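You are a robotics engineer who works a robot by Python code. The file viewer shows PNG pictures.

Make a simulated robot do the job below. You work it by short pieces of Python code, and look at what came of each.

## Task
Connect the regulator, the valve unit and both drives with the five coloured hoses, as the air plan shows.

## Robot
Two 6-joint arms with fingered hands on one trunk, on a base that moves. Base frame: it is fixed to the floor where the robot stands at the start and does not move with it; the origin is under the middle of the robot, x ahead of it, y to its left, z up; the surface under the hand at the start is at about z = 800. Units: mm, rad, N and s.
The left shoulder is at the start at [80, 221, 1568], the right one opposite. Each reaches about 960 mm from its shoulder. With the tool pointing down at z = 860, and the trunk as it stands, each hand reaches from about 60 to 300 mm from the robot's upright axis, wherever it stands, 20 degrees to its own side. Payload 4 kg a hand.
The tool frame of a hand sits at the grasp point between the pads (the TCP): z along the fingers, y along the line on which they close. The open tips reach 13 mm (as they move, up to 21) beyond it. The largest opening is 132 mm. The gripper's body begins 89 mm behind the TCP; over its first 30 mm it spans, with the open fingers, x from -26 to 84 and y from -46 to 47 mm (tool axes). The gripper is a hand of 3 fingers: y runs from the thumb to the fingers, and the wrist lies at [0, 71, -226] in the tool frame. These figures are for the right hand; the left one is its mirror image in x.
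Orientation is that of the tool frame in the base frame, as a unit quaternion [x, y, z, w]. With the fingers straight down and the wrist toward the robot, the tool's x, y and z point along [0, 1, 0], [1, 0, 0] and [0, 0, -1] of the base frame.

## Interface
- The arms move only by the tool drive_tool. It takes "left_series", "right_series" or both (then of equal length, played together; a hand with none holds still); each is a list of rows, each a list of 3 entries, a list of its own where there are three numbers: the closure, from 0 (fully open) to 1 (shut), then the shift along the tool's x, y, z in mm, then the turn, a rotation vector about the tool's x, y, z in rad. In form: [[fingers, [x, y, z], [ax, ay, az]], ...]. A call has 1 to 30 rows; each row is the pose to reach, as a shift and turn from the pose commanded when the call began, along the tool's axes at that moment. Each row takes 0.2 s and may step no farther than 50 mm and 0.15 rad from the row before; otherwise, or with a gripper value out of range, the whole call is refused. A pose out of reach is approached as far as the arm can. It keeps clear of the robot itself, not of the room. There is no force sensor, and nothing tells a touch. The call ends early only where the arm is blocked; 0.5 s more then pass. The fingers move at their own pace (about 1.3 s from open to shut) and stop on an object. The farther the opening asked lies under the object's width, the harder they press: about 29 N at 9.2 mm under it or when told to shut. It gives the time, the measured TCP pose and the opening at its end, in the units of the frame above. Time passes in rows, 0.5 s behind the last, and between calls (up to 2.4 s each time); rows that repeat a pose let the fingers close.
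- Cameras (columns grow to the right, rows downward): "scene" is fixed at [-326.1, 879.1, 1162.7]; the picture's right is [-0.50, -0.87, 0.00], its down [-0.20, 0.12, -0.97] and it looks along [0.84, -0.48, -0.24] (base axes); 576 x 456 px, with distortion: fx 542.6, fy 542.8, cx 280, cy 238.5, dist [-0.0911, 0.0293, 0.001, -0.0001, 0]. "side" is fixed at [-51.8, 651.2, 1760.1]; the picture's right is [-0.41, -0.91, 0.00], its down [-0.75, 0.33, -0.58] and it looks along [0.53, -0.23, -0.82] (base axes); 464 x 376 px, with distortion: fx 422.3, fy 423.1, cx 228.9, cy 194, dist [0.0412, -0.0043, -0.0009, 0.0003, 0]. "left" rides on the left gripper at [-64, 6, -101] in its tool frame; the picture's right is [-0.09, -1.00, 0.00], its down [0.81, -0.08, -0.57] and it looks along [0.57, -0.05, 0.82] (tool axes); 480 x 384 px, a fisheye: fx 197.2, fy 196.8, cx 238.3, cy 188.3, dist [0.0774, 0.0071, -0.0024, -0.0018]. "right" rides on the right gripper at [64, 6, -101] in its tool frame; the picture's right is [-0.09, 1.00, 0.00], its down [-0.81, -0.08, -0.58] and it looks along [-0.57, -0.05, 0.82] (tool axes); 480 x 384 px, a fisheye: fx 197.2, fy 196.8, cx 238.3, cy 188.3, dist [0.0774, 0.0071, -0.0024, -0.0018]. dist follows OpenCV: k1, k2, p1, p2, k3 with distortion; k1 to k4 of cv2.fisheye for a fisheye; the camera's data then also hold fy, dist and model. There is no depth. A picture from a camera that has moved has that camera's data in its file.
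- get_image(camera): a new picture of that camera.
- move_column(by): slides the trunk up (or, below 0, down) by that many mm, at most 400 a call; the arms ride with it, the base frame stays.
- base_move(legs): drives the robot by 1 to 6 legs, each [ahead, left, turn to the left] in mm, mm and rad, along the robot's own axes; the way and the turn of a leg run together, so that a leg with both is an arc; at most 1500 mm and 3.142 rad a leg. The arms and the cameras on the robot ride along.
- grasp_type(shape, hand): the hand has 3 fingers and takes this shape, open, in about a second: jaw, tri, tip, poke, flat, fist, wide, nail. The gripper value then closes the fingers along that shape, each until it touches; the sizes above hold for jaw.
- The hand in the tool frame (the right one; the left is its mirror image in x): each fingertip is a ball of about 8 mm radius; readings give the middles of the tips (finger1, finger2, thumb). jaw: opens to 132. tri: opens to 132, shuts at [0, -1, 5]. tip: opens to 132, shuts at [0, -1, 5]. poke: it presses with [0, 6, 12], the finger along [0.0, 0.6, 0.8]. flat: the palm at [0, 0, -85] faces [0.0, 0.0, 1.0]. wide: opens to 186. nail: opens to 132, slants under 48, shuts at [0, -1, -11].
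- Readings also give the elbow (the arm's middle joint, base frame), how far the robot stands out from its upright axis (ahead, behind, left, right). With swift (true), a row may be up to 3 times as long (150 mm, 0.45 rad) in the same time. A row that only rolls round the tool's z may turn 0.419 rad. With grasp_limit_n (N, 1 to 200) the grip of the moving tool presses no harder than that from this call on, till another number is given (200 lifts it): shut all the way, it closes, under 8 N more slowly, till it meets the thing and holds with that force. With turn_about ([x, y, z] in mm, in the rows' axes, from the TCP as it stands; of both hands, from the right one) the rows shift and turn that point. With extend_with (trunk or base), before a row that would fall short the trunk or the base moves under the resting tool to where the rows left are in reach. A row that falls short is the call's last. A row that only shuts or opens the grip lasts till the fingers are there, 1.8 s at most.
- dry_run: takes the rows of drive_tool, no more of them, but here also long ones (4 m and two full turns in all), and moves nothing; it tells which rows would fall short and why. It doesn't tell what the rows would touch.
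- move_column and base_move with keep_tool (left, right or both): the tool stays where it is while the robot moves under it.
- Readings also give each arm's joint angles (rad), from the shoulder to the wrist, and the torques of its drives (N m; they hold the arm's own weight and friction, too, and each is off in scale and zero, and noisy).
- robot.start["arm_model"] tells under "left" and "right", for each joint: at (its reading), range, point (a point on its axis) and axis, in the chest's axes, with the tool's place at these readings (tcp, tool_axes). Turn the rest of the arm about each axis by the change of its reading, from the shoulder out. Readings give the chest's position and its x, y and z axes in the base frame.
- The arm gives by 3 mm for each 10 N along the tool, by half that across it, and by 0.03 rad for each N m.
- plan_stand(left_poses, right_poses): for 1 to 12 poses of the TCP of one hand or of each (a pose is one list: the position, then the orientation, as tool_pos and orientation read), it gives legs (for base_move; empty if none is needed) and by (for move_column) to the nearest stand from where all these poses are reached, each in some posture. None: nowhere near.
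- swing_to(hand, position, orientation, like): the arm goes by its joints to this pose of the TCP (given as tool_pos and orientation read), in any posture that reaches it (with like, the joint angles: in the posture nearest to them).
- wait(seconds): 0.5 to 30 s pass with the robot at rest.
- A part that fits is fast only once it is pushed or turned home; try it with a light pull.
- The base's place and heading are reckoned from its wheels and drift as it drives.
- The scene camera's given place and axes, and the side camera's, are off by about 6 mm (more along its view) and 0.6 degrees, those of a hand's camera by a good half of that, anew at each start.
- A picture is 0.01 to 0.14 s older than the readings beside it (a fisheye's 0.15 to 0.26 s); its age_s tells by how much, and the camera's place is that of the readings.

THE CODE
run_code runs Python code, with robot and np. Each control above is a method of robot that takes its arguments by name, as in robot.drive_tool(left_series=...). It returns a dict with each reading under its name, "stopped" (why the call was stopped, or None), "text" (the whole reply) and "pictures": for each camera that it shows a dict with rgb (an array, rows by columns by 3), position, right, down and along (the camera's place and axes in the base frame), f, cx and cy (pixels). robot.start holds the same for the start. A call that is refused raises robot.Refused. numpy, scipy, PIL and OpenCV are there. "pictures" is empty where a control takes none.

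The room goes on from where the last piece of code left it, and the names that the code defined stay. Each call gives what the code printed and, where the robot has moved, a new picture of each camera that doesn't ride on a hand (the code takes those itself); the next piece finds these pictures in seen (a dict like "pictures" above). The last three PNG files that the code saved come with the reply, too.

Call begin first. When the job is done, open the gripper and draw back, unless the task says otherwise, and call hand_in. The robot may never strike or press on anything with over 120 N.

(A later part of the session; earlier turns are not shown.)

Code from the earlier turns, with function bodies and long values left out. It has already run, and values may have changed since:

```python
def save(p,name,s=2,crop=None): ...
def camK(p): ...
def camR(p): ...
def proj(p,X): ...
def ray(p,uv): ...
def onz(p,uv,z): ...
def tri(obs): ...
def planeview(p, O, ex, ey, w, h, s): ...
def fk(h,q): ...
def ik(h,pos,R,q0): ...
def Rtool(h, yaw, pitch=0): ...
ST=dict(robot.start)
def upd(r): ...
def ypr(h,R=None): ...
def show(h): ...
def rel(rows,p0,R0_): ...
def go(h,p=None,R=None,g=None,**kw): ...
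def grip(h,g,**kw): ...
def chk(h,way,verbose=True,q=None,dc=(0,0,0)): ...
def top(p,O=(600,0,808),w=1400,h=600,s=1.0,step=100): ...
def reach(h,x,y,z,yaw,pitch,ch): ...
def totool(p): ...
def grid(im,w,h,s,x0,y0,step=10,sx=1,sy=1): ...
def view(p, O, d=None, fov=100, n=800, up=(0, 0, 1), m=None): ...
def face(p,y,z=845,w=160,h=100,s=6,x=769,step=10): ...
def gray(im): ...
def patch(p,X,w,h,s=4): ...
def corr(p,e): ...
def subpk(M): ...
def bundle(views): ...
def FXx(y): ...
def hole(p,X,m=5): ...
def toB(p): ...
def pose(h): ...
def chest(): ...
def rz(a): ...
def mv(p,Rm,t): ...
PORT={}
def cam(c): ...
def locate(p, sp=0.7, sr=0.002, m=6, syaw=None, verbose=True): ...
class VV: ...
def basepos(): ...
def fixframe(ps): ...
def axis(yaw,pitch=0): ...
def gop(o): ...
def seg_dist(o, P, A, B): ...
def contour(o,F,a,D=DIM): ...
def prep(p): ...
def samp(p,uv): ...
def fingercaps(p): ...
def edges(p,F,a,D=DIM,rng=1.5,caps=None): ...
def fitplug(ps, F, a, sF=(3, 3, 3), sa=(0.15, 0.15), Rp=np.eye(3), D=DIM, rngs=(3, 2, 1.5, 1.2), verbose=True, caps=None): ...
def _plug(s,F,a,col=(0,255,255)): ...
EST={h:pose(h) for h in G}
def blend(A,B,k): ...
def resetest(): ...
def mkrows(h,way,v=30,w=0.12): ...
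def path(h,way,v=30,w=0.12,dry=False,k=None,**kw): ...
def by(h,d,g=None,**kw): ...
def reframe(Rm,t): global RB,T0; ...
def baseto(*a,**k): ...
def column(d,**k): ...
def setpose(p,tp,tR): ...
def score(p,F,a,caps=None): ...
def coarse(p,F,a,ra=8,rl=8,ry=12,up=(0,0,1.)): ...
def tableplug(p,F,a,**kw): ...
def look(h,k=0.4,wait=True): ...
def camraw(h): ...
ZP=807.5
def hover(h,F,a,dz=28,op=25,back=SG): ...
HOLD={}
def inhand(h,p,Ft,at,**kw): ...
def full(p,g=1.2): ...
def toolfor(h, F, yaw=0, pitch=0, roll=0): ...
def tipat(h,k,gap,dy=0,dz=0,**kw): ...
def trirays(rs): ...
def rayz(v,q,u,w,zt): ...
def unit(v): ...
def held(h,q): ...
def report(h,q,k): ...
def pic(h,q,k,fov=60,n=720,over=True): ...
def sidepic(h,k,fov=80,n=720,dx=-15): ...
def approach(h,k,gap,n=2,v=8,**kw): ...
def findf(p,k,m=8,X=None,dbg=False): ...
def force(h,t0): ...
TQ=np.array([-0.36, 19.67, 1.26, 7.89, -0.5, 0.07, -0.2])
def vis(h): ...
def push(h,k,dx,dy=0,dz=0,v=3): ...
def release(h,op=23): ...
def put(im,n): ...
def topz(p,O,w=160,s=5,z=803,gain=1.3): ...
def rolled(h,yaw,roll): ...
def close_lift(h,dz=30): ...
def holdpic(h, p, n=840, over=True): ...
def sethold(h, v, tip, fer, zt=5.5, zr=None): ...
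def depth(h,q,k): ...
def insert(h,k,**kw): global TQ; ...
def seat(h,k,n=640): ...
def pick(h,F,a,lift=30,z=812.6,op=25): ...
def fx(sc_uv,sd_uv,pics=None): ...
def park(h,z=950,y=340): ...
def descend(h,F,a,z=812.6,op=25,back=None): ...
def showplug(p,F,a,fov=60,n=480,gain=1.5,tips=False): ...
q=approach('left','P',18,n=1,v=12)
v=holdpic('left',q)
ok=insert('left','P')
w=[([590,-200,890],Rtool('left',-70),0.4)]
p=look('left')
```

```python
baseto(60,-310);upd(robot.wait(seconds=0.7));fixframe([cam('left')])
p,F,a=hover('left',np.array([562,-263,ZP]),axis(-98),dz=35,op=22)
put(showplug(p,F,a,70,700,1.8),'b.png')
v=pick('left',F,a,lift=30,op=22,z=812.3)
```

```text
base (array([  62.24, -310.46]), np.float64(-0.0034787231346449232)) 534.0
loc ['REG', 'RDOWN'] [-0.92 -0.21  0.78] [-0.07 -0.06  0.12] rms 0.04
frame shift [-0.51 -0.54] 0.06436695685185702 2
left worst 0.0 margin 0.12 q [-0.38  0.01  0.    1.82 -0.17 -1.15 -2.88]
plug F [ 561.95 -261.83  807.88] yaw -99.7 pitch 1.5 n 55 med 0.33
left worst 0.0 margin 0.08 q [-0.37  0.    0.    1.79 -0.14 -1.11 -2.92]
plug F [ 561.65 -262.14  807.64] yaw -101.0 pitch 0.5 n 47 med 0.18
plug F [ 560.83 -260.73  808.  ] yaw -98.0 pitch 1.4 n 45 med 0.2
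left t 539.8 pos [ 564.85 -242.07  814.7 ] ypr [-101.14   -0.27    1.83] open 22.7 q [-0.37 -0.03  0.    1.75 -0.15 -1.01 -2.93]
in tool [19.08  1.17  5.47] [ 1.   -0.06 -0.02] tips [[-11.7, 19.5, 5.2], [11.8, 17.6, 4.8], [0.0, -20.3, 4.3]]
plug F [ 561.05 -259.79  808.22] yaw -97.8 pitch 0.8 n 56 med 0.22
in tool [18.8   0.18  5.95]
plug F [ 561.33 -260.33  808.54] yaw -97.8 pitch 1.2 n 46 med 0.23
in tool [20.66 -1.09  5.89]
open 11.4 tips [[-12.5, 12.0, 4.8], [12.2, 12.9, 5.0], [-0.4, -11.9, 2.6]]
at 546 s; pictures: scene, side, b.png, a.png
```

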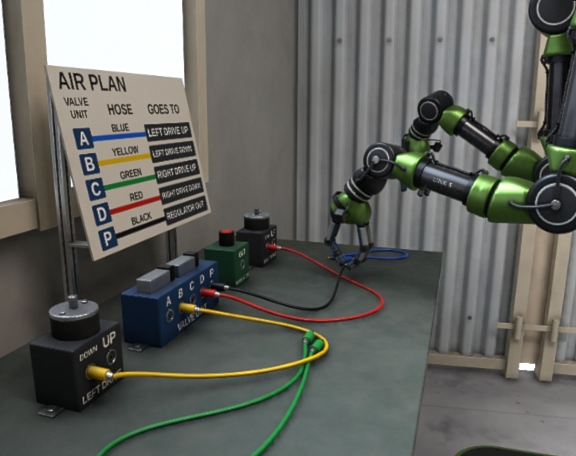

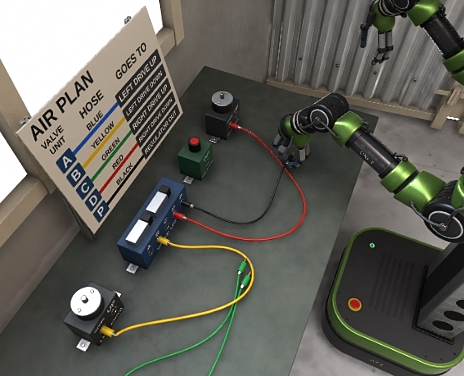

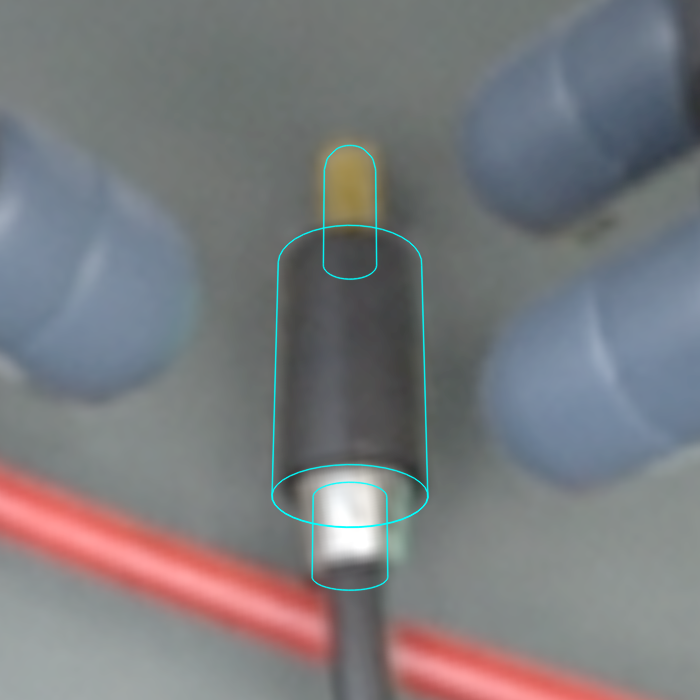

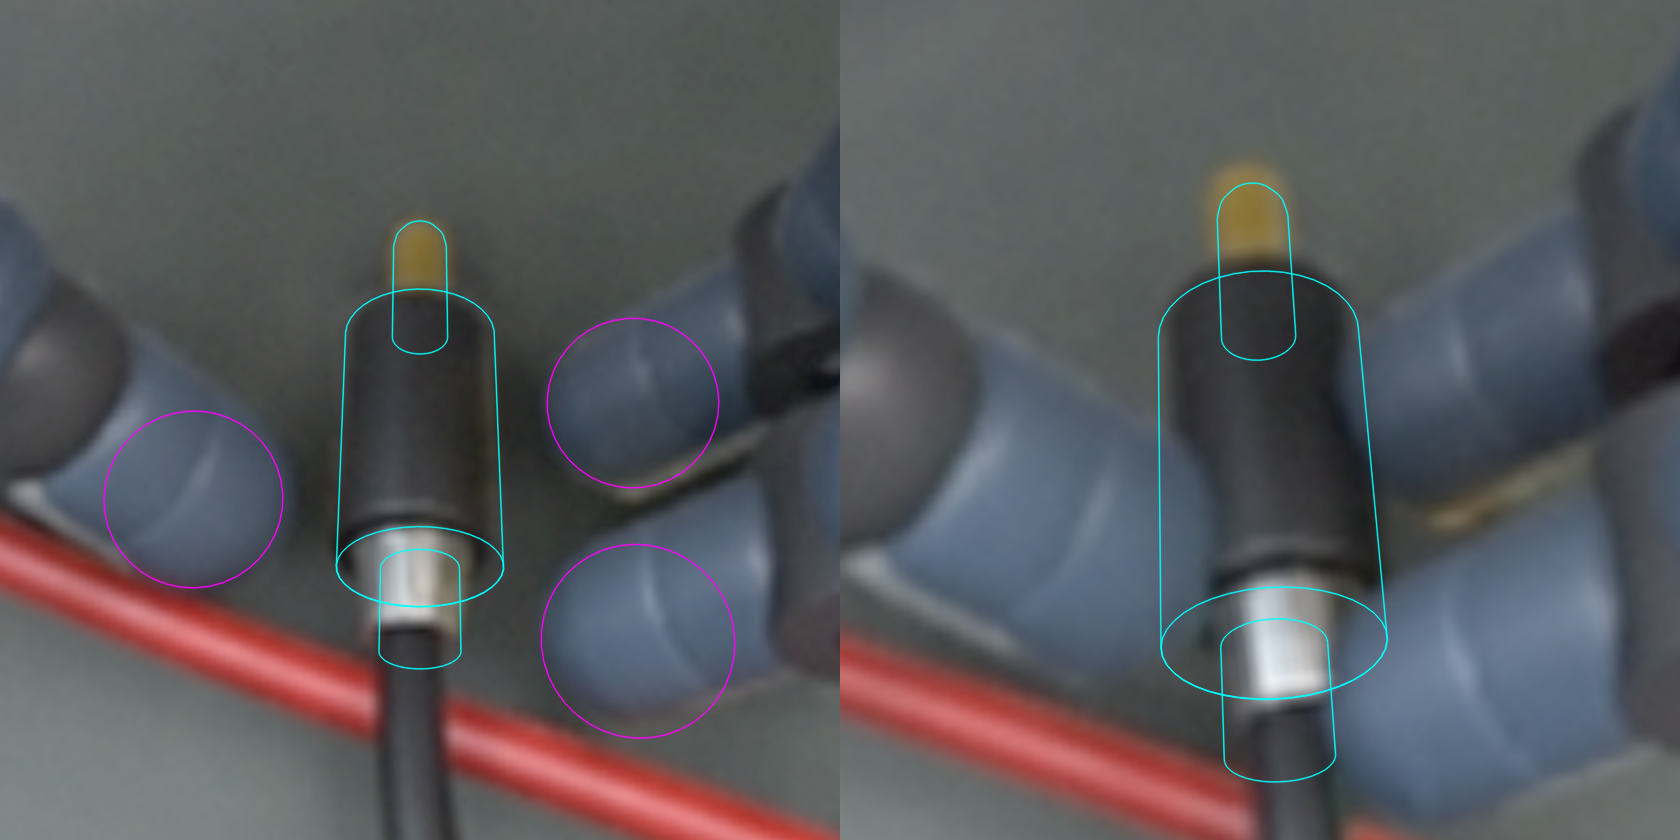

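```python
sethold('left',v,(1247-840,162),(1288-840,700),6.7,4.4)
w=[([610,-220,870],Rtool('left',-55),None),([670,-150,865],Rtool('left',-5),None)]
if chk('left',w)[0]<2: path('left',w,v=15)
q=approach('left','REG',24,n=1,v=12)
w=[([560,-480,930],Rtool('right',55,10),0.5),([650,-350,890],Rtool('right',70,28),0.5),([660,-295,875],Rtool('right',70,30),0.5)]
if chk('right',w)[0]<2: path('right',w)
q=vis('left');report('left',q,'REG');v=holdpic('left',q)
pr=locate(look('right'));F,a=held('left',q);v2=VV(pr,F+5*a,90,840,(0,0,1),1.6);im=v2.im.copy();v2.plug(F,a);v2.port('REG')
put(np.hstack([v.im,holdpic('left',q,over=False).im]),'a.png');put(np.hstack([im,v2.im]),'b.png')
```

```text
hold [23.19 -0.31  6.13] [0.997, -0.067, 0.048] length 50.6
left worst 0.0 margin 0.21 q [-0.24  0.44  0.    1.3  -0.71 -1.8  -1.56]
loc ['B', 'C', 'D', 'P', 'OUT', 'RDOWN', 'RUP', 'RIGHT'] [-0.53 -0.59  0.39] [-0.06 -0.01 -0.01] rms 0.05
tip-port [-24.67  -1.12   0.35] yaw 0.0 pitch 0.1 open 11.5 tips [[-12.5, 12.0, 4.8], [12.2, 12.9, 5.0], [0.6, -10.8, 1.9]]
right worst 0.0 margin 0.27 q [-0.36  0.18  0.    1.62 -0.15 -0.97 -2.21]
loc ['B', 'C', 'D', 'P', 'OUT', 'RDOWN', 'RUP', 'RIGHT'] [-0.17  0.32  0.02] [-0.01  0.   -0.03] rms 0.05
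tip-port [-24.76  -0.67   0.09] yaw 0.0 pitch 0.1 open 11.5 tips [[-12.5, 12.0, 4.8], [11.6, 13.8, 5.3], [0.6, -10.6, 1.8]]
loc ['REG', 'RUP', 'RIGHT', 'RDRIVE'] [ 0.03 -1.71 -0.07] [-0.   -0.02  0.04] rms 0.09
at 557 s; pictures: scene, side, a.png, b.png
```

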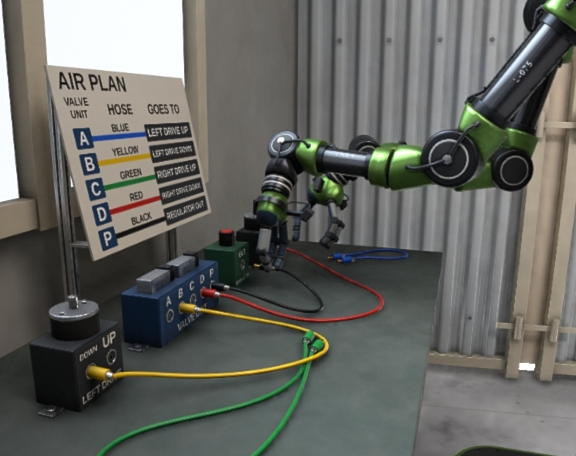

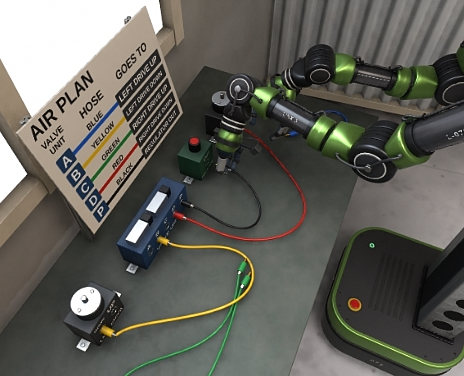

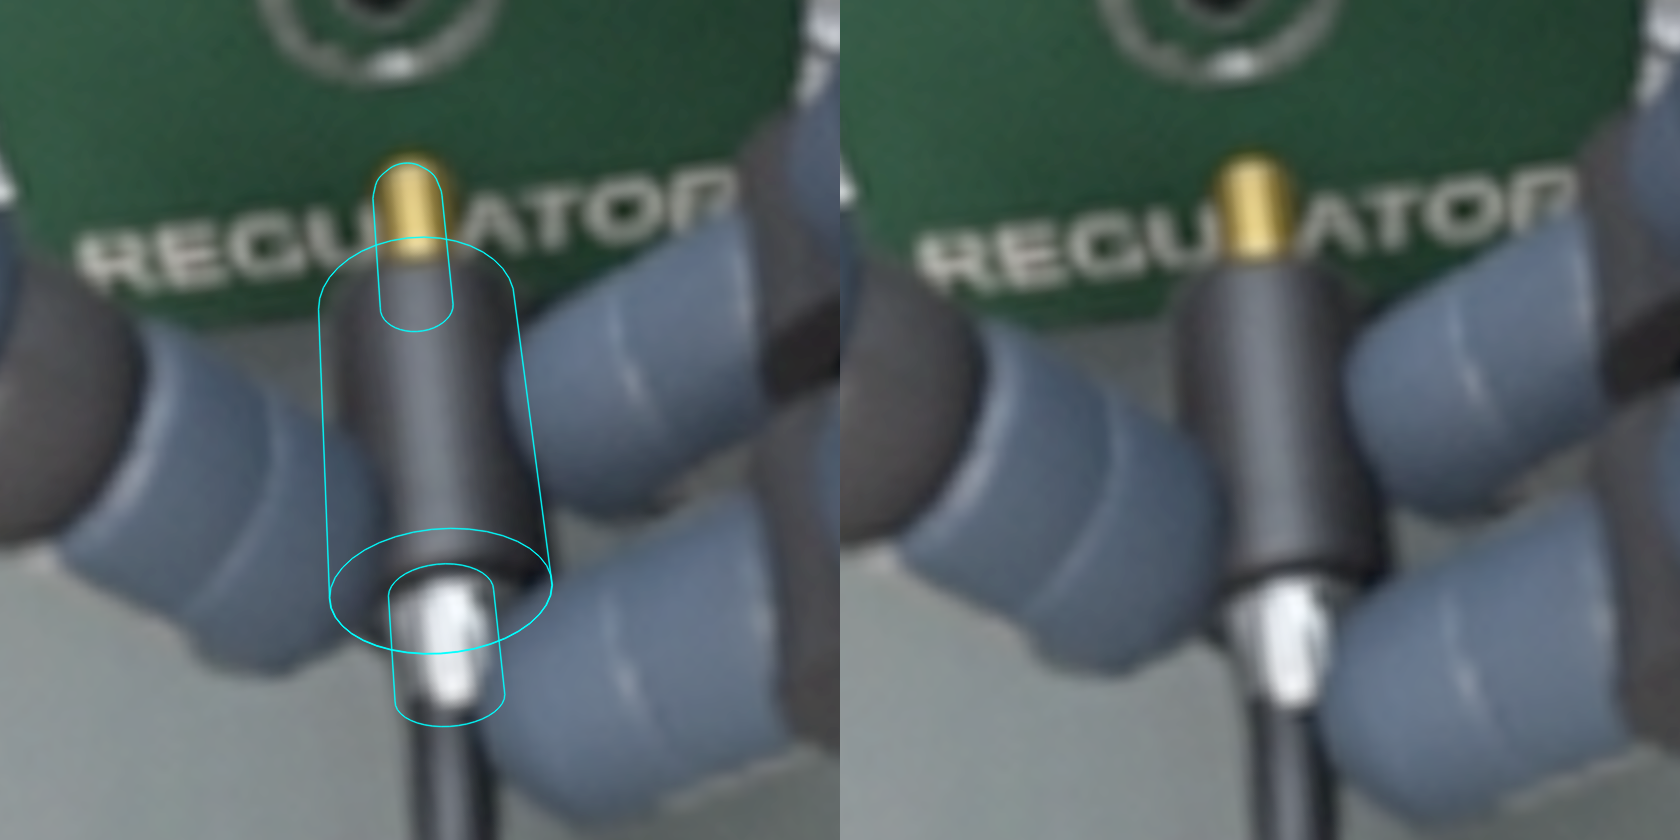

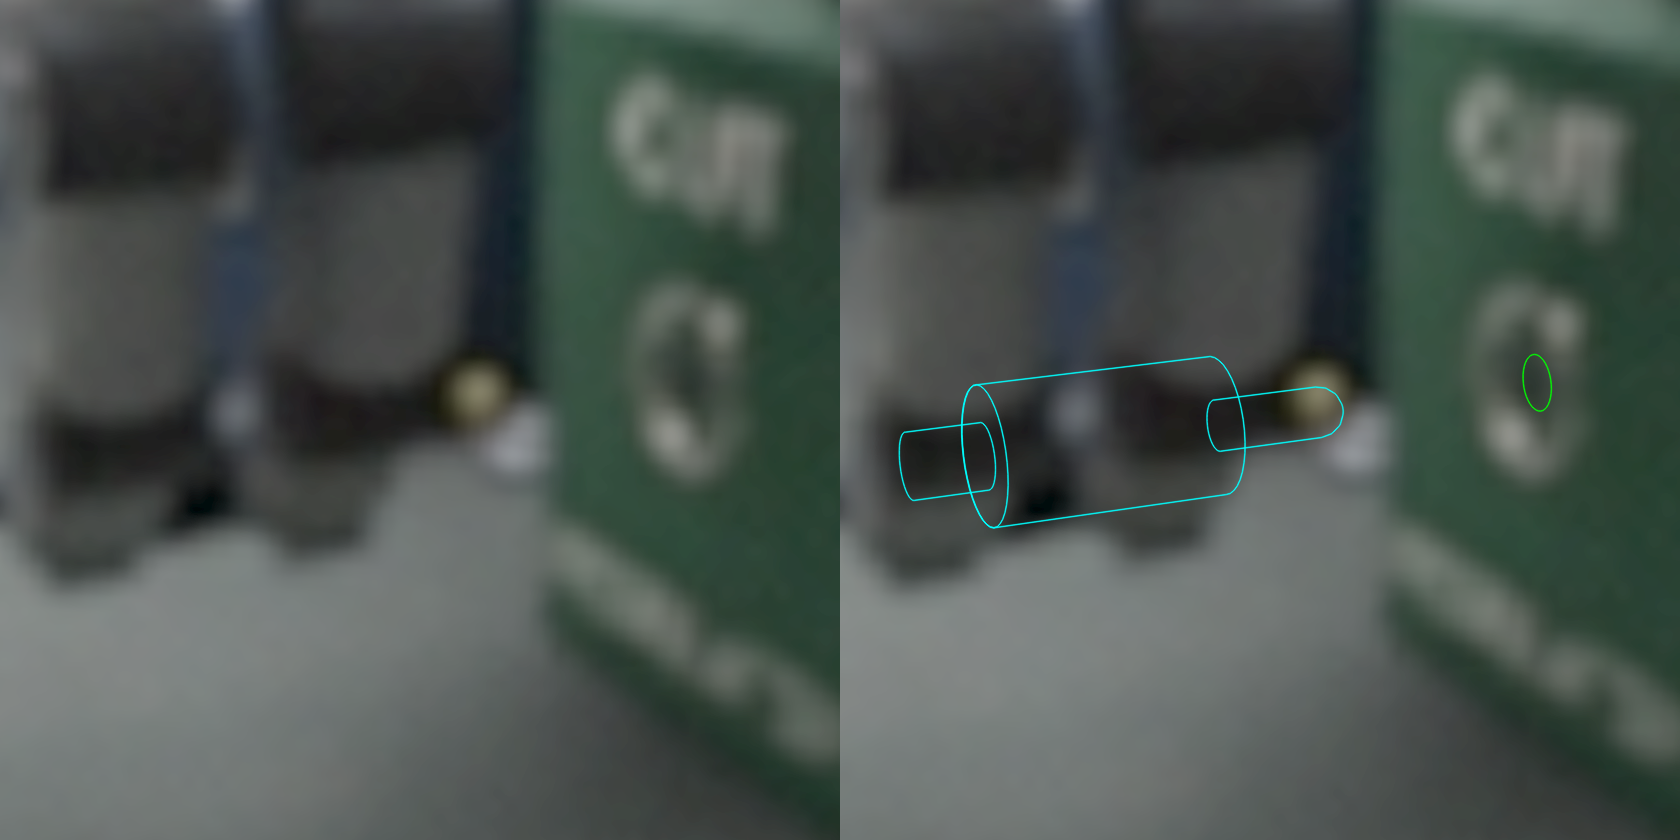

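```python
sethold('left',v,(412,157),(452,708),5.6,4.6);HOLD['left']=(HOLD['left'][0]+[-0.6,0,0],HOLD['left'][1])
w=[([640,-370,905],Rtool('right',68,25),0.5),([540,-480,935],Rtool('right',55,5),0.5)]
if chk('right',w)[0]<2: path('right',w)
EST['left']=(q['tp'],q['tR'])
ok=insert('left','REG')
if ok: release('left',24);put(seat('left','REG'),'b.png')
```

```text
hold [22.64  0.12  5.35] [0.998, -0.062, 0.021] length 50.5
right worst 0.0 margin 0.43 q [-0.24 -0.03  0.    2.14 -0.45 -1.55 -2.39]
loc ['D', 'P', 'OUT', 'RDOWN', 'RUP', 'RIGHT'] [-0.06 -0.18 -0.08] [-0.01  0.02 -0.16] rms 0.07
tip-port [-2.79  0.15 -0.35] yaw -0.2 pitch -0.1 open 11.3 tips [[-12.5, 12.0, 4.8], [11.6, 13.8, 5.3], [0.2, -9.1, 1.2]]
loc ['D', 'P', 'OUT', 'RDOWN', 'RUP', 'RIGHT'] [-0.08 -0.4  -0.07] [-0.07  0.02  0.1 ] rms 0.06
tip-port [-2.69 -0.03 -0.36] yaw 0.2 pitch -0.1 open 11.3 tips [[-12.5, 12.0, 4.8], [11.6, 13.8, 5.3], [0.2, -9.1, 1.2]]
loc ['D', 'P', 'OUT', 'RDOWN', 'RUP', 'RIGHT'] [-0.74  0.11 -0.  ] [-0.01  0.02  0.03] rms 0.06
tip-port [ 4.37  0.56 -0.56] yaw 0.3 pitch -0.2 open 11.3 tips [[-12.6, 12.4, 4.8], [11.6, 13.8, 5.3], [0.2, -9.1, 1.2]]
behind command [ 1.12 -0.52  0.11] reading [ 1.06 -0.84  0.02] force [ 4.85 -1.04 -1.43]
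loc ['D', 'P', 'OUT', 'RDOWN', 'RUP', 'RIGHT'] [-0.54 -0.05  0.84] [ 0.02  0.   -0.03] rms 0.06
tip-port [ 7.94  0.69 -0.82] yaw 0.3 pitch -0.6 open 11.3 tips [[-12.6, 12.4, 4.8], [11.6, 13.8, 5.3], [0.2, -9.1, 1.2]]
behind command [ 4.52 -0.66  0.15] reading [ 3.67 -0.91  0.92] force [14.62 -0.55 -2.74]
loc ['D', 'P', 'OUT', 'RDOWN', 'RUP', 'RIGHT'] [-1.02 -0.45  0.07] [-0.09  0.01 -0.1 ] rms 0.08
tip-port [ 8.67  0.78 -1.09] yaw 0.3 pitch -1.2 open 11.4 tips [[-12.6, 12.4, 4.8], [11.6, 13.8, 5.3], [0.2, -9.1, 1.2]]
behind command [ 9.74 -0.76  0.05] reading [ 8.5  -1.35 -0.08] force [25.39 -0.1  -3.26]
loc ['D', 'P', 'OUT', 'RDOWN', 'RIGHT'] [-0.09 -0.67  0.75] [-0.04 -0.01 -0.03] rms 0.05
tip-port [ 9.28  0.79 -1.17] yaw 0.2 pitch -1.3 open 11.4 tips [[-12.6, 12.4, 4.8], [11.6, 13.8, 5.3], [0.2, -9.1, 1.2]]
behind command [11.61 -0.77  0.01] reading [11.82 -1.93  1.02] force [30.14 -0.06 -4.32]
loc ['P', 'OUT', 'RDOWN', 'RIGHT'] [-0.78 -0.31  0.64] [-0.1   0.   -0.06] rms 0.05
tip-port [11.02  0.89 -0.62] yaw 0.3 pitch -1.4 open 11.4 tips [[-11.2, 12.3, 4.0], [11.6, 13.8, 5.3], [0.2, -9.1, 1.2]]
behind command [12.36 -0.86 -0.58] reading [11.66 -1.5   0.02] force [31.41 -0.96 -5.88]
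loc ['P', 'OUT', 'RDOWN'] [-0.81  0.29  0.28] [ 0.01  0.   -0.04] rms 0.02
tip-port [12.83  0.87  0.01] yaw 0.2 pitch -1.3 open 11.5 tips [[-11.2, 12.3, 4.0], [11.6, 13.8, 5.3], [-0.3, -8.6, 0.7]]
behind command [13.06 -0.85 -1.12] reading [12.84  0.03 -1.08] force [34.62 -1.   -6.88]
--- pull
loc ['D', 'P', 'OUT', 'RDOWN', 'RUP', 'RIGHT'] [-0.04 -1.05 -0.1 ] [-0.01  0.   -0.05] rms 0.06
tip-port [11.23 -0.17  2.92] yaw 0.3 pitch 0.1 open 9.4 tips [[-12.1, 12.1, 4.8], [12.0, 14.3, 6.1], [0.7, -11.4, 3.5]]
behind command [-1.37  0.21 -3.14] reading [-1.91 -0.92 -2.88] force [-0.21 -1.38 -5.87]
HOME 12.8 PULLED 11.2 with -0.2 N
at 576 s; pictures: scene, side, a.png
```

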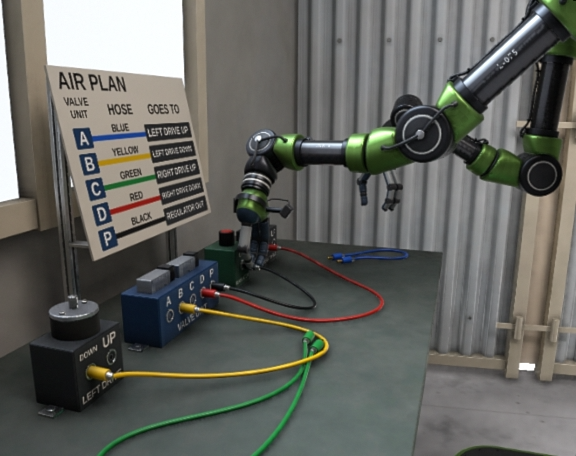

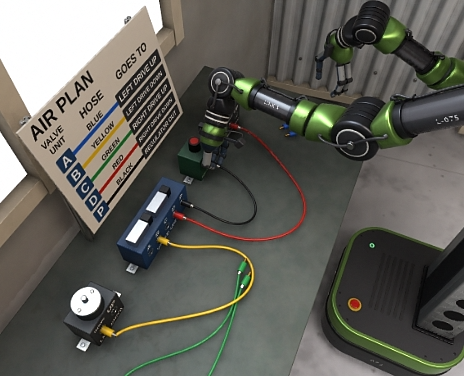

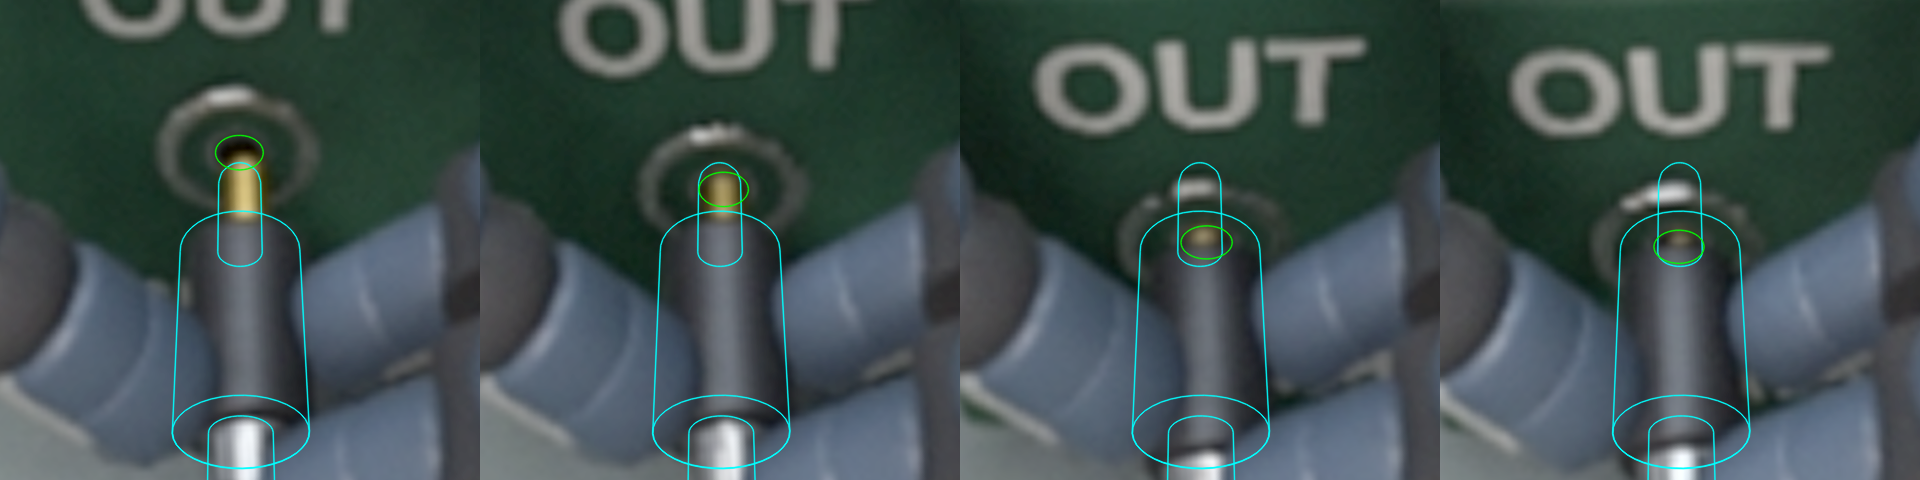

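```python
q=vis('left');report('left',q,'REG');print(force('left',TQ),EST['left'][0]-q['tp'])
w=[([650,-350,890],Rtool('right',70,28),0.5),([660,-295,870],Rtool('right',70,30),0.5)]
if chk('right',w)[0]<2: path('right',w)
pr=locate(look('right'))
F,a=PORT['REG']-[7,0,0],np.array([1.,0,0])
v=VV(q,F-8*a,60,840,a,1.6);v.plug(F,a);v.port('REG')
v2=VV(pr,F-15*a,110,840,(0,0,1),1.6);v2.plug(F,a)
put(np.hstack([v.im,v2.im]),'a.png')
```

```text
loc ['P', 'OUT', 'RDOWN', 'RIGHT'] [-0.1  -0.11  2.01] [ 0.04 -0.02  0.03] rms 0.03
tip-port [12.99  0.27  2.42] yaw 0.2 pitch -0.0 open 9.2 tips [[-12.5, 10.9, 4.7], [12.0, 14.3, 6.1], [-0.2, -10.0, 2.0]]
[ 2.93 -1.19 -3.58] [-0.16 -0.27 -2.75]
right worst 0.0 margin 0.51 q [-0.37  0.17  0.    1.61 -0.16 -0.95 -2.2 ]
loc ['RUP', 'RIGHT', 'RDRIVE'] [ 0.07 -0.97  0.17] [-0.01 -0.02 -0.07] rms 0.07
at 579 s; pictures: scene, side, a.png
```

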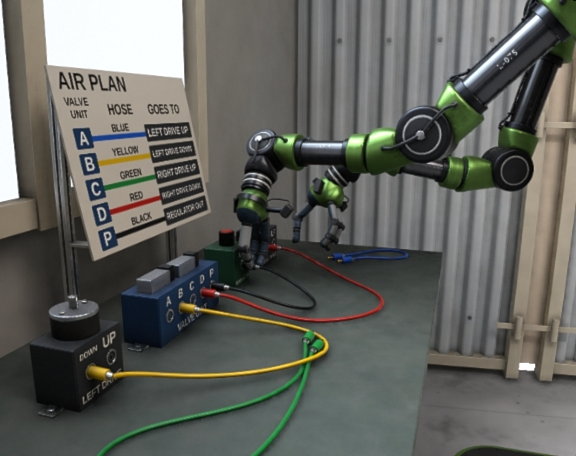

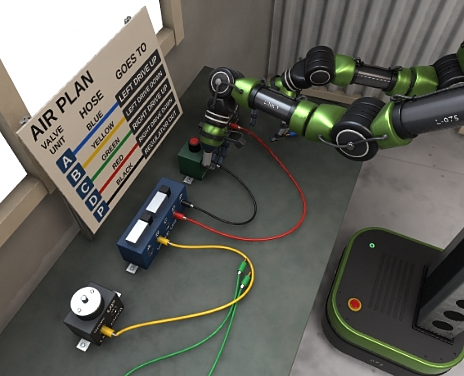

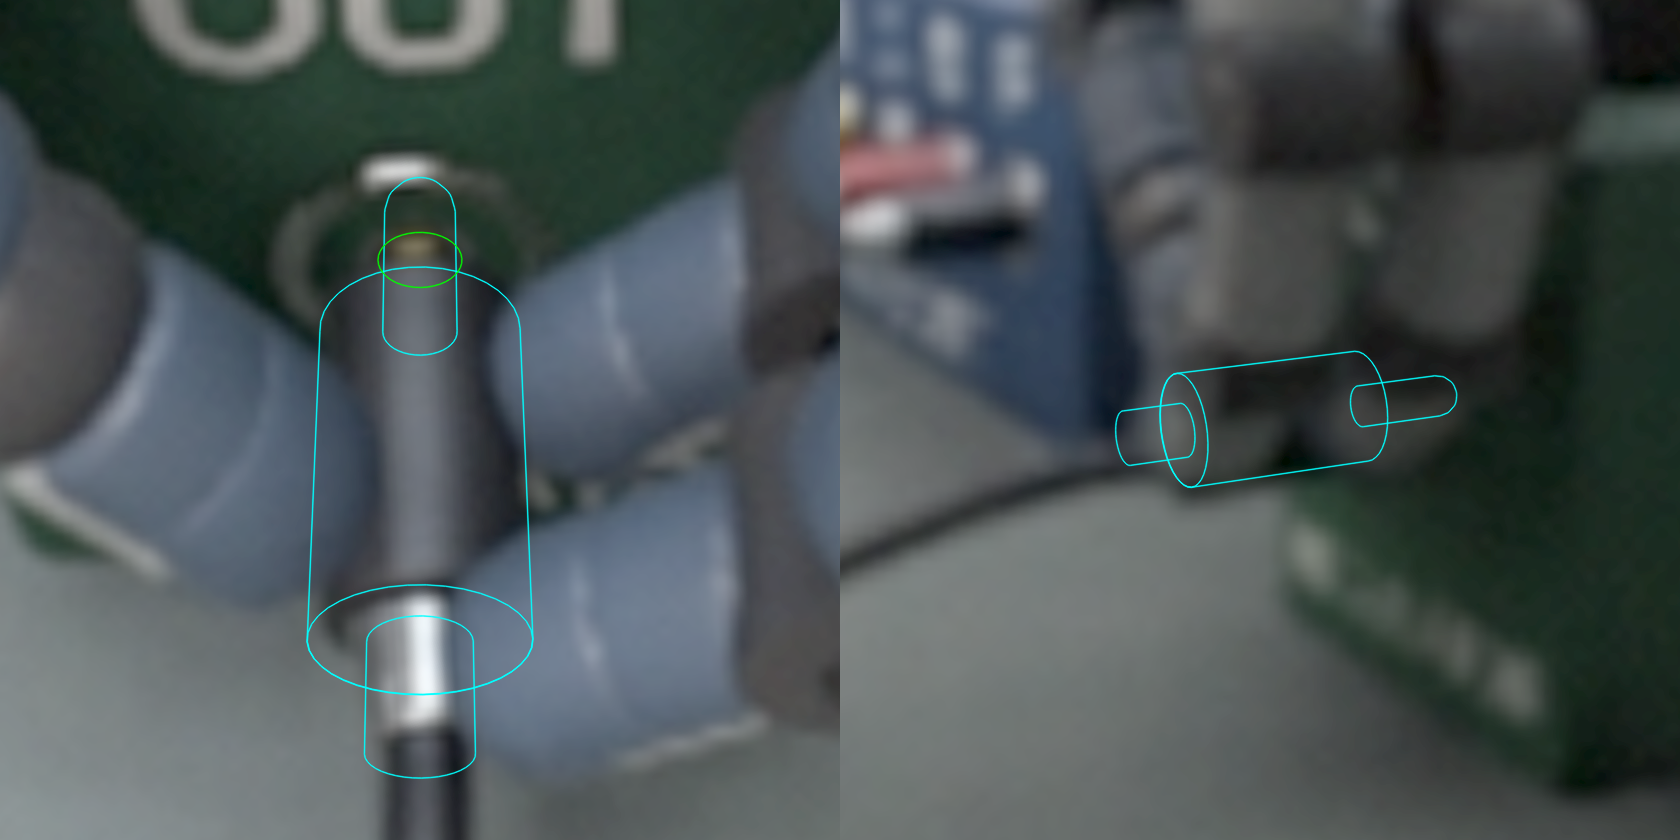

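```python
go('left',EST['left'][0]+[-1,0,2],v=2,k=0)
grip('left',gop(24));go('left',EST['left'][0]+[-8,0,26],v=6)
q=vis('left');EST['left']=(q['tp'],q['tR']);pr=locate(look('right'))
F,a=PORT['REG']-[7,0,0],np.array([1.,0,0])
v=VV(q,F-8*a,60,840,a,1.6);v.plug(F,a);v.port('REG')
v2=VV(pr,F-15*a,80,840,(0,0,1),1.6);v2.plug(F,a);v2.port('REG')
put(np.hstack([v.im,v2.im]),'a.png')
```

```text
loc ['D', 'P', 'OUT', 'RDOWN', 'RUP', 'RIGHT'] [-0.24  0.1   0.04] [ 0.02  0.01 -0.05] rms 0.05
loc ['RUP', 'RIGHT', 'RDRIVE'] [ 0.04 -0.78  0.06] [-0.02 -0.02 -0.06] rms 0.07
at 583 s; pictures: scene, side, a.png
```

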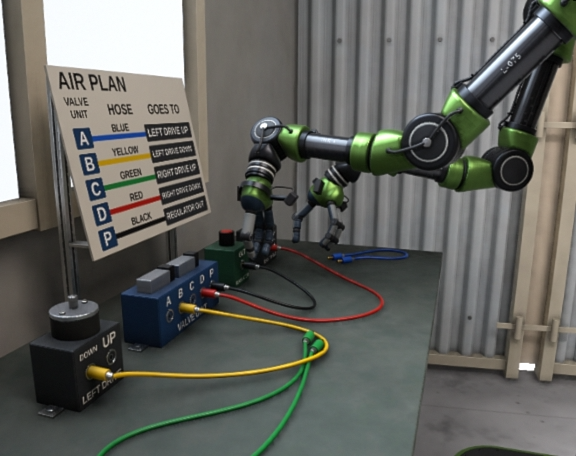

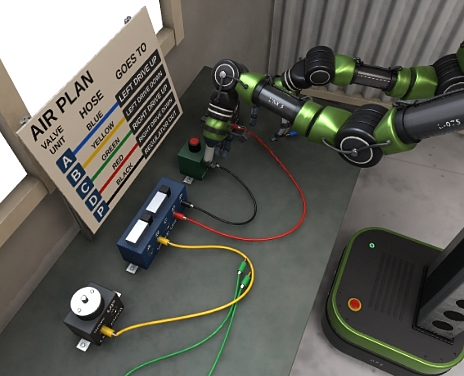

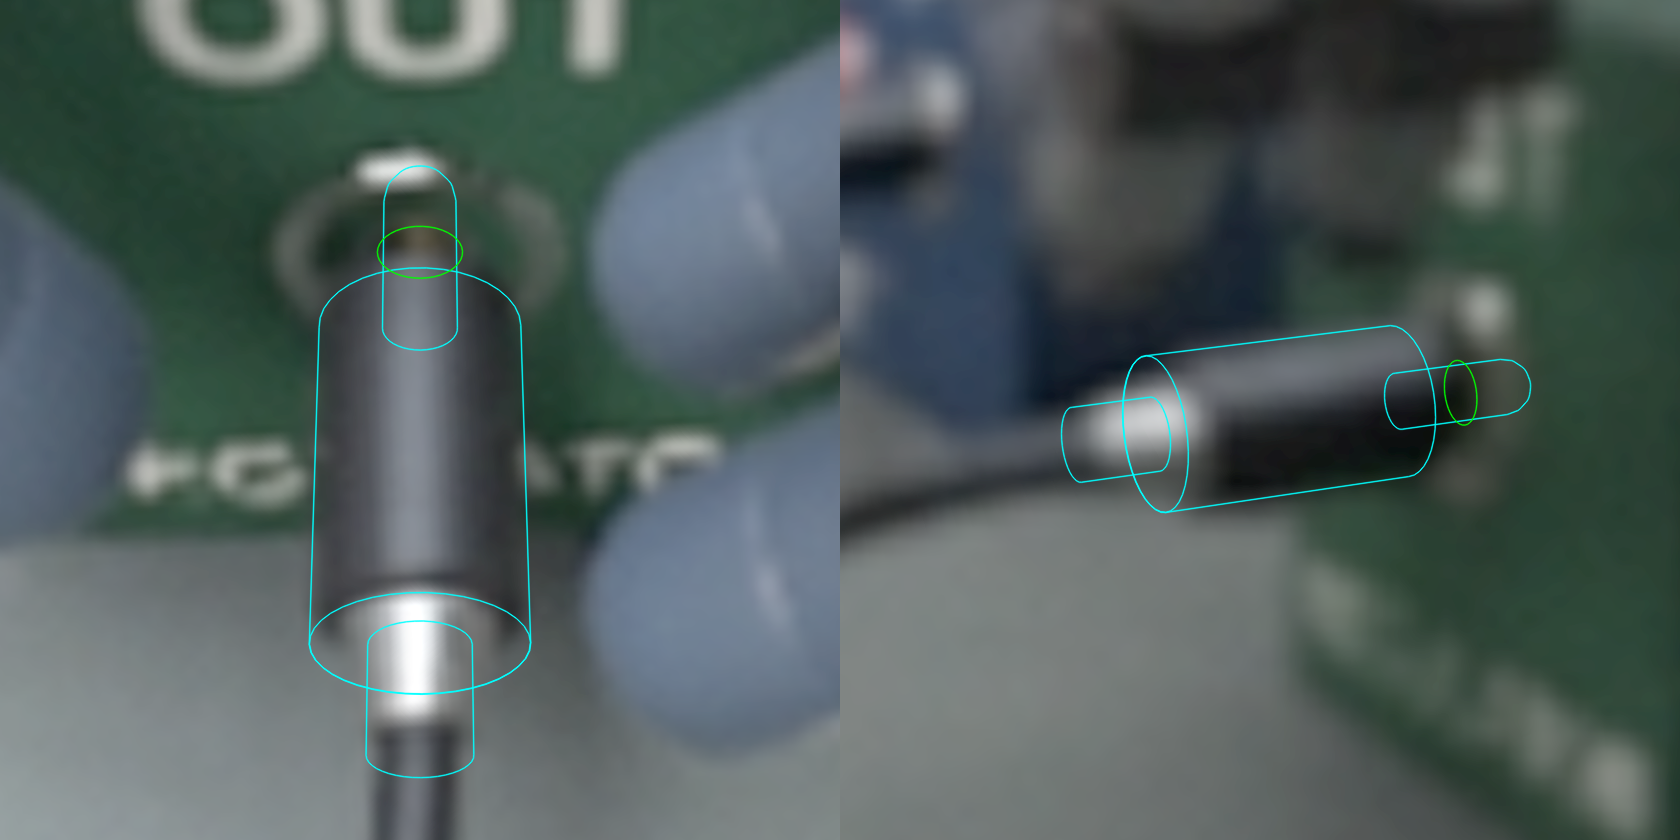

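```python
def regrip(h,k,gap,zt=3.6):
    global TQ
    s=-1 if h=='right' else 1
    HOLD[h]=(np.array([s*20.5,0.7,zt]),np.array([s*1.,0,0]))
    P,R=toolfor(h,PORT[k]-[gap,0,0])
    path(h,[(P+[0,0,20],R,gop(24)),(P,R,None)],v=5,k=0)
    for i in range(3):
        q=vis(h);report(h,q,k);EST[h]=(q['tp'],q['tR'])
        if np.linalg.norm(q['tp']-P)<0.6: break
        go(h,P,R,v=3,k=0)
    TQ=np.array(ST[h+'_joint torques']);i1=pic(h,q,k,n=640).im
    grip(h,1.0);q=vis(h);report(h,q,k);print('force',force(h,TQ),'lag',EST[h][0]-q['tp'])
    return q,[i1,pic(h,q,k,n=640).im]
q,ims=regrip('left','REG',4.3)
q=push('left','REG',4);q=push('left','REG',3)
ims.append(pic('left',q,'REG',n=640).im);put(np.hstack(ims),'a.png')
```

```text
loc ['P', 'OUT', 'RDOWN', 'RIGHT'] [ 0.14 -0.09  0.69] [ 0.07 -0.01 -0.09] rms 0.04
tip-port [10.83 -0.78  0.5 ] yaw -0.1 pitch 0.1 open 25.2 tips [[-12.0, 19.8, 5.8], [12.1, 19.6, 5.2], [0.4, -21.1, 4.1]]
loc ['P', 'OUT', 'RDOWN', 'RIGHT'] [-0.53 -0.05  0.44] [ 0.05  0.   -0.1 ] rms 0.03
tip-port [10.02  0.14  0.12] yaw -0.1 pitch 0.1 open 25.2 tips [[-12.0, 19.8, 5.8], [12.1, 19.6, 5.2], [0.4, -21.1, 4.1]]
loc ['P', 'OUT', 'RDOWN', 'RIGHT'] [-0.42 -0.11  0.45] [-0.04  0.   -0.03] rms 0.03
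tip-port [9.88 0.11 0.2 ] yaw -0.2 pitch 0.1 open 10.0 tips [[-12.0, 10.3, 4.5], [12.0, 13.2, 5.2], [0.3, -12.1, 3.6]]
force [ 1.55 -0.51  0.91] lag [ 0.14  0.02 -0.07]
loc ['P', 'OUT', 'RDOWN', 'RIGHT'] [-0.2  -1.35  0.5 ] [-0.05 -0.01 -0.  ] rms 0.04
tip-port [10.27  0.03 -0.65] yaw -0.1 pitch -0.3 open 10.0 tips [[-12.0, 10.3, 4.5], [12.0, 13.2, 5.2], [0.3, -12.1, 3.6]]
behind command [3.73 0.13 0.51] reading [ 3.78 -0.08  1.49] force [ 9.75 -1.14  1.03]
loc ['P', 'OUT', 'RDOWN'] [-0.12 -0.82  0.12] [-0.04 -0.   -0.03] rms 0.02
tip-port [14.11  0.09 -0.86] yaw 0.0 pitch -0.3 open 10.0 tips [[-12.0, 10.3, 4.5], [12.0, 13.2, 5.2], [0.3, -12.1, 3.6]]
behind command [2.9  0.13 0.76] reading [ 3.11 -0.37  0.89] force [10.67 -0.75  1.7 ]
at 592 s; pictures: scene, side, a.png
```

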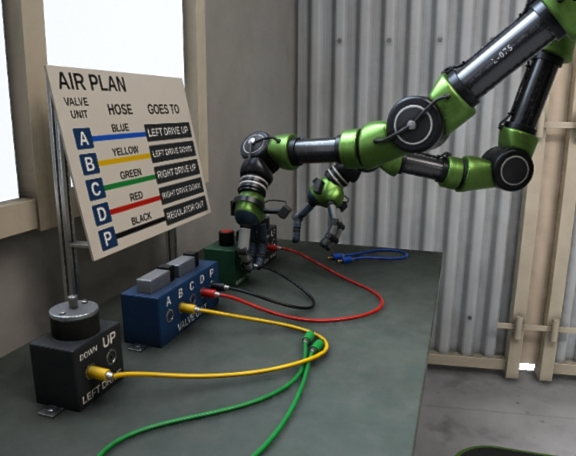

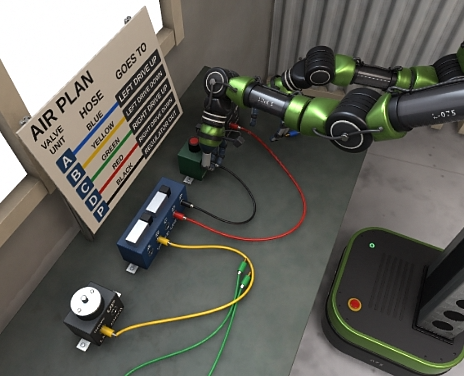

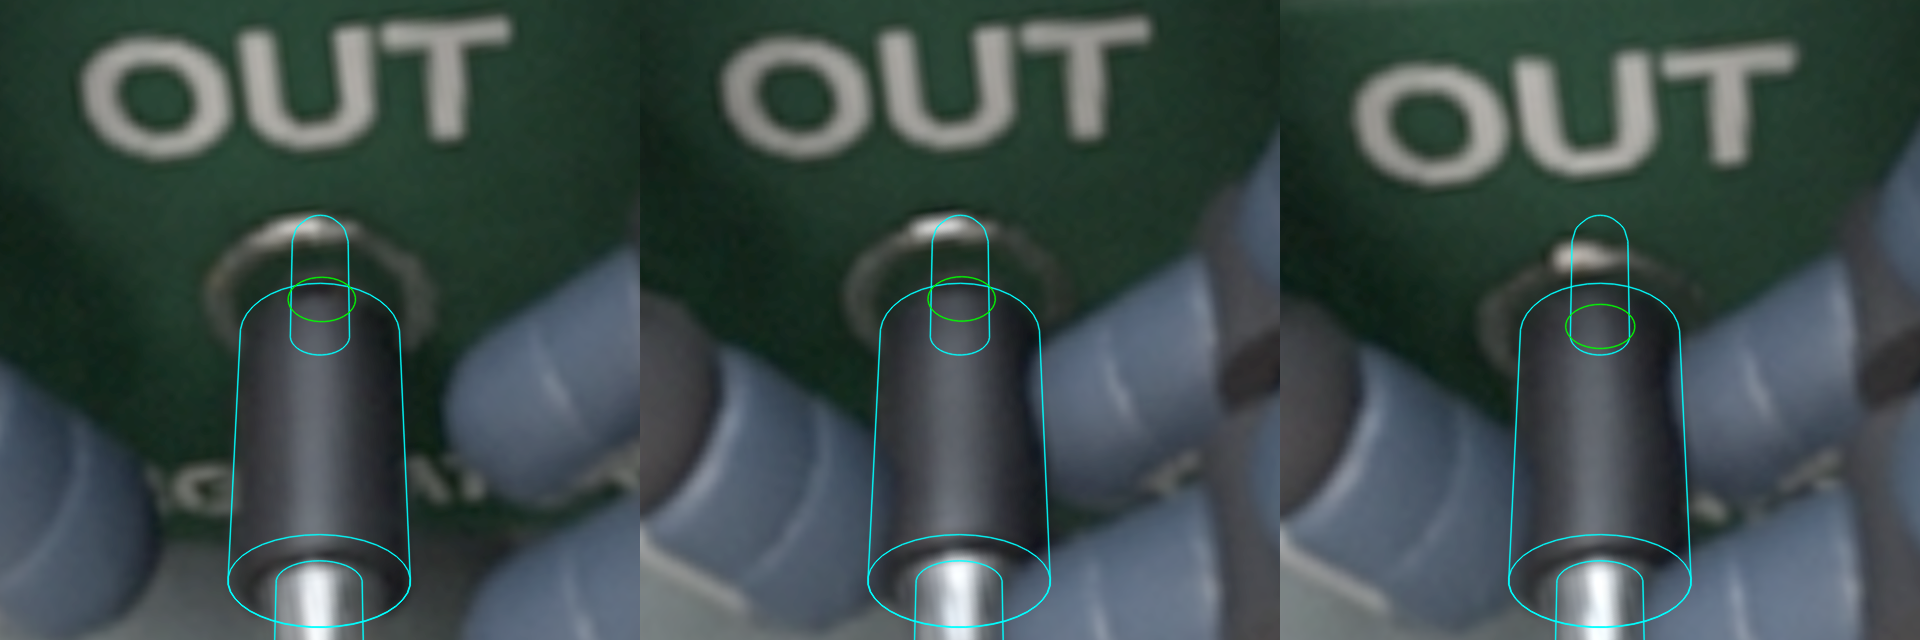

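```python
def finish(h,k,op=24):
    q=push(h,k,3);dh=depth(h,q,k);lag=(EST[h][0]-q['tp'])[0]
    q=push(h,k,-lag-3.5);dp=depth(h,q,k);fp=force(h,TQ)[0]
    go(h,EST[h][0]+[8.5,0,0],v=3,k=0);go(h,EST[h][0]+[-5,0,0],v=3,k=0)
    print('HOME %.1f PULLED %.1f with %.1f N'%(dh,dp,fp));release(h,op)
finish('left','REG');i1=seat('left','REG')
pr=locate(look('right'));F,a=PORT['REG'].copy(),np.array([1.,0,0])
v2=VV(pr,F-15*a,80,640,(0,0,1),1.6);v2.plug(F,a);put(np.hstack([i1,v2.im]),'a.png')
```

```text
loc ['P', 'OUT', 'RDOWN'] [-0.6  -0.77  1.11] [-0.05 -0.01 -0.01] rms 0.03
tip-port [15.19  0.05 -0.77] yaw -0.1 pitch -0.3 open 10.0 tips [[-12.0, 10.3, 4.5], [12.0, 13.2, 5.2], [0.3, -12.1, 3.6]]
behind command [4.81 0.1  0.64] reading [ 4.67 -0.98  1.99] force [13.9  -0.77 -0.07]
loc ['P', 'OUT', 'RDOWN'] [-0.01 -0.83  0.14] [-0.02 -0.   -0.07] rms 0.03
tip-port [14.47  0.14  0.49] yaw -0.0 pitch 0.2 open 9.9 tips [[-12.0, 10.3, 4.5], [12.0, 13.2, 5.2], [0.3, -12.1, 3.6]]
behind command [-2.75  0.06 -0.32] reading [-1.95 -0.85 -1.01] force [-5.36 -1.08  1.99]
HOME 15.2 PULLED 14.5 with -5.4 N
open 23.5 [[-12.1, 19.4, 5.3], [12.6, 20.4, 6.6], [-0.3, -21.1, 3.4]]
loc ['C', 'D', 'P', 'OUT', 'RDOWN', 'RUP', 'RIGHT'] [ 0.16 -0.07  0.35] [-0.13 -0.01  0.01] rms 0.09
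loc ['RUP', 'RIGHT', 'RDRIVE'] [-0.03 -0.88  0.08] [-0.02 -0.01 -0.06] rms 0.07
at 602 s; pictures: scene, side, a.png
```

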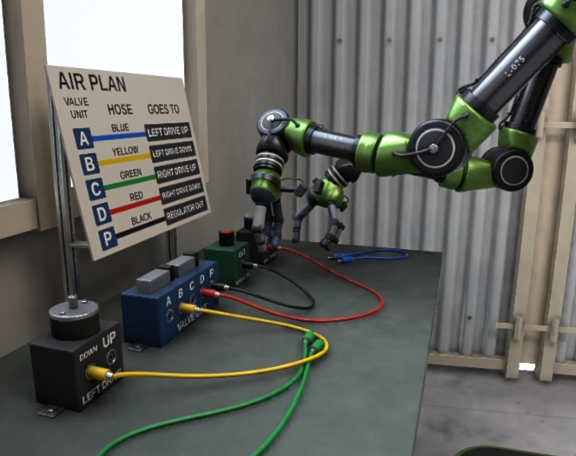

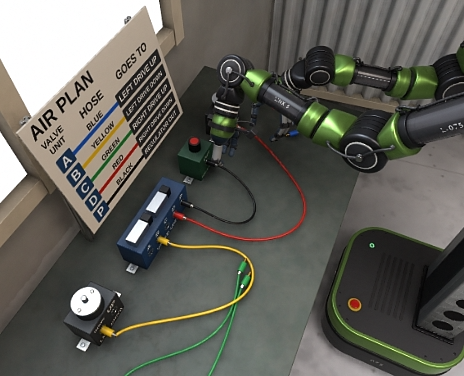

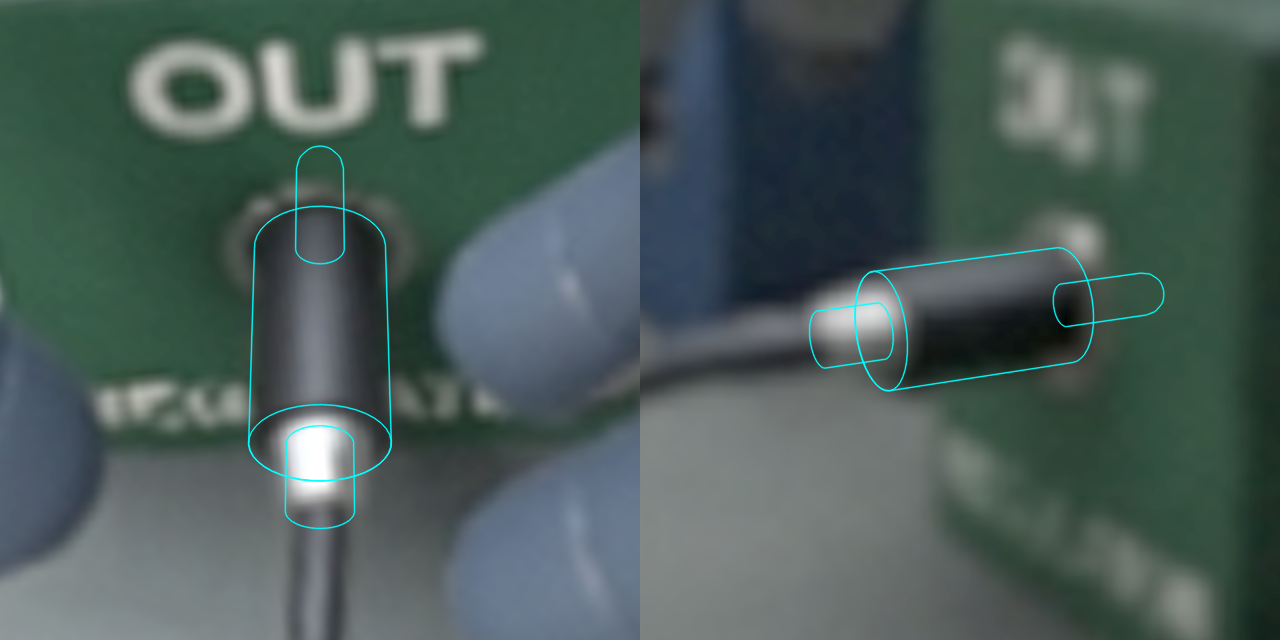

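```python
def insert(h,k,**kw):
    global TQ
    q=approach(h,k,3,n=3,**kw);TQ=np.array(ST[h+'_joint torques']);ims=[pic(h,q,k,n=480).im]
    d0=depth(h,q,k)
    q=push(h,k,5.5-d0);ims.append(pic(h,q,k,n=480).im)
    if depth(h,q,k)<3.2 or force(h,TQ)[0]>9:
        print('NOT ENTERING');put(np.hstack(ims),'a.png');return False
    q=push(h,k,7);tot=12.5
    while tot<22 and (depth(h,q,k)<13.4 or force(h,TQ)[0]<14) and force(h,TQ)[0]<20:
        q=push(h,k,3);tot+=3
    ims.append(pic(h,q,k,n=480).im);dh=depth(h,q,k)
    if dh<13.4:
        go(h,EST[h][0]+[-(tot-dh),0,0],v=3,k=0);print('STUCK at',dh);put(np.hstack(ims),'a.png');return False
    print('--- pull');q=push(h,k,-(tot-dh)-3.5);dp=depth(h,q,k);fp=force(h,TQ)[0];ims.append(pic(h,q,k,n=480).im)
    go(h,EST[h][0]+[8.5,0,0],v=3,k=0);go(h,EST[h][0]+[-5,0,0],v=3,k=0)
    print('HOME %.1f PULLED %.1f with %.1f N'%(dh,dp,fp));put(np.hstack(ims),'a.png')
    return dp>12.5
w=[([630,-370,905],Rtool('right',62,15),0.5),([590,-385,890],Rtool('right',50,0),0.6)]
if chk('right',w)[0]<2: path('right',w)
path('left',[([660,-110,915],Rtool('left',-15),0.5)]);park('left',y=280)
p,F,a=hover('right',np.array([601,-364,ZP]),axis(48),dz=40,op=24)
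put(np.hstack([showplug(p,F,a,100,800),topz(p,(600,-390))]),'a.png')
```

```text
right worst 0.0 margin 0.41 q [-0.46  0.19  0.    1.74 -0.63 -1.6  -2.11]
left worst 0.0 margin 0.21 q [ 0.04 -0.2   0.    2.35 -0.45 -1.6  -2.54]
right worst 0.0 margin 0.48 q [-0.47  0.18  0.    1.63 -0.64 -1.52 -2.  ]
plug F [ 601.41 -363.42  807.55] yaw 41.7 pitch 0.2 n 46 med 0.33
at 609 s; pictures: scene, side, a.png
```

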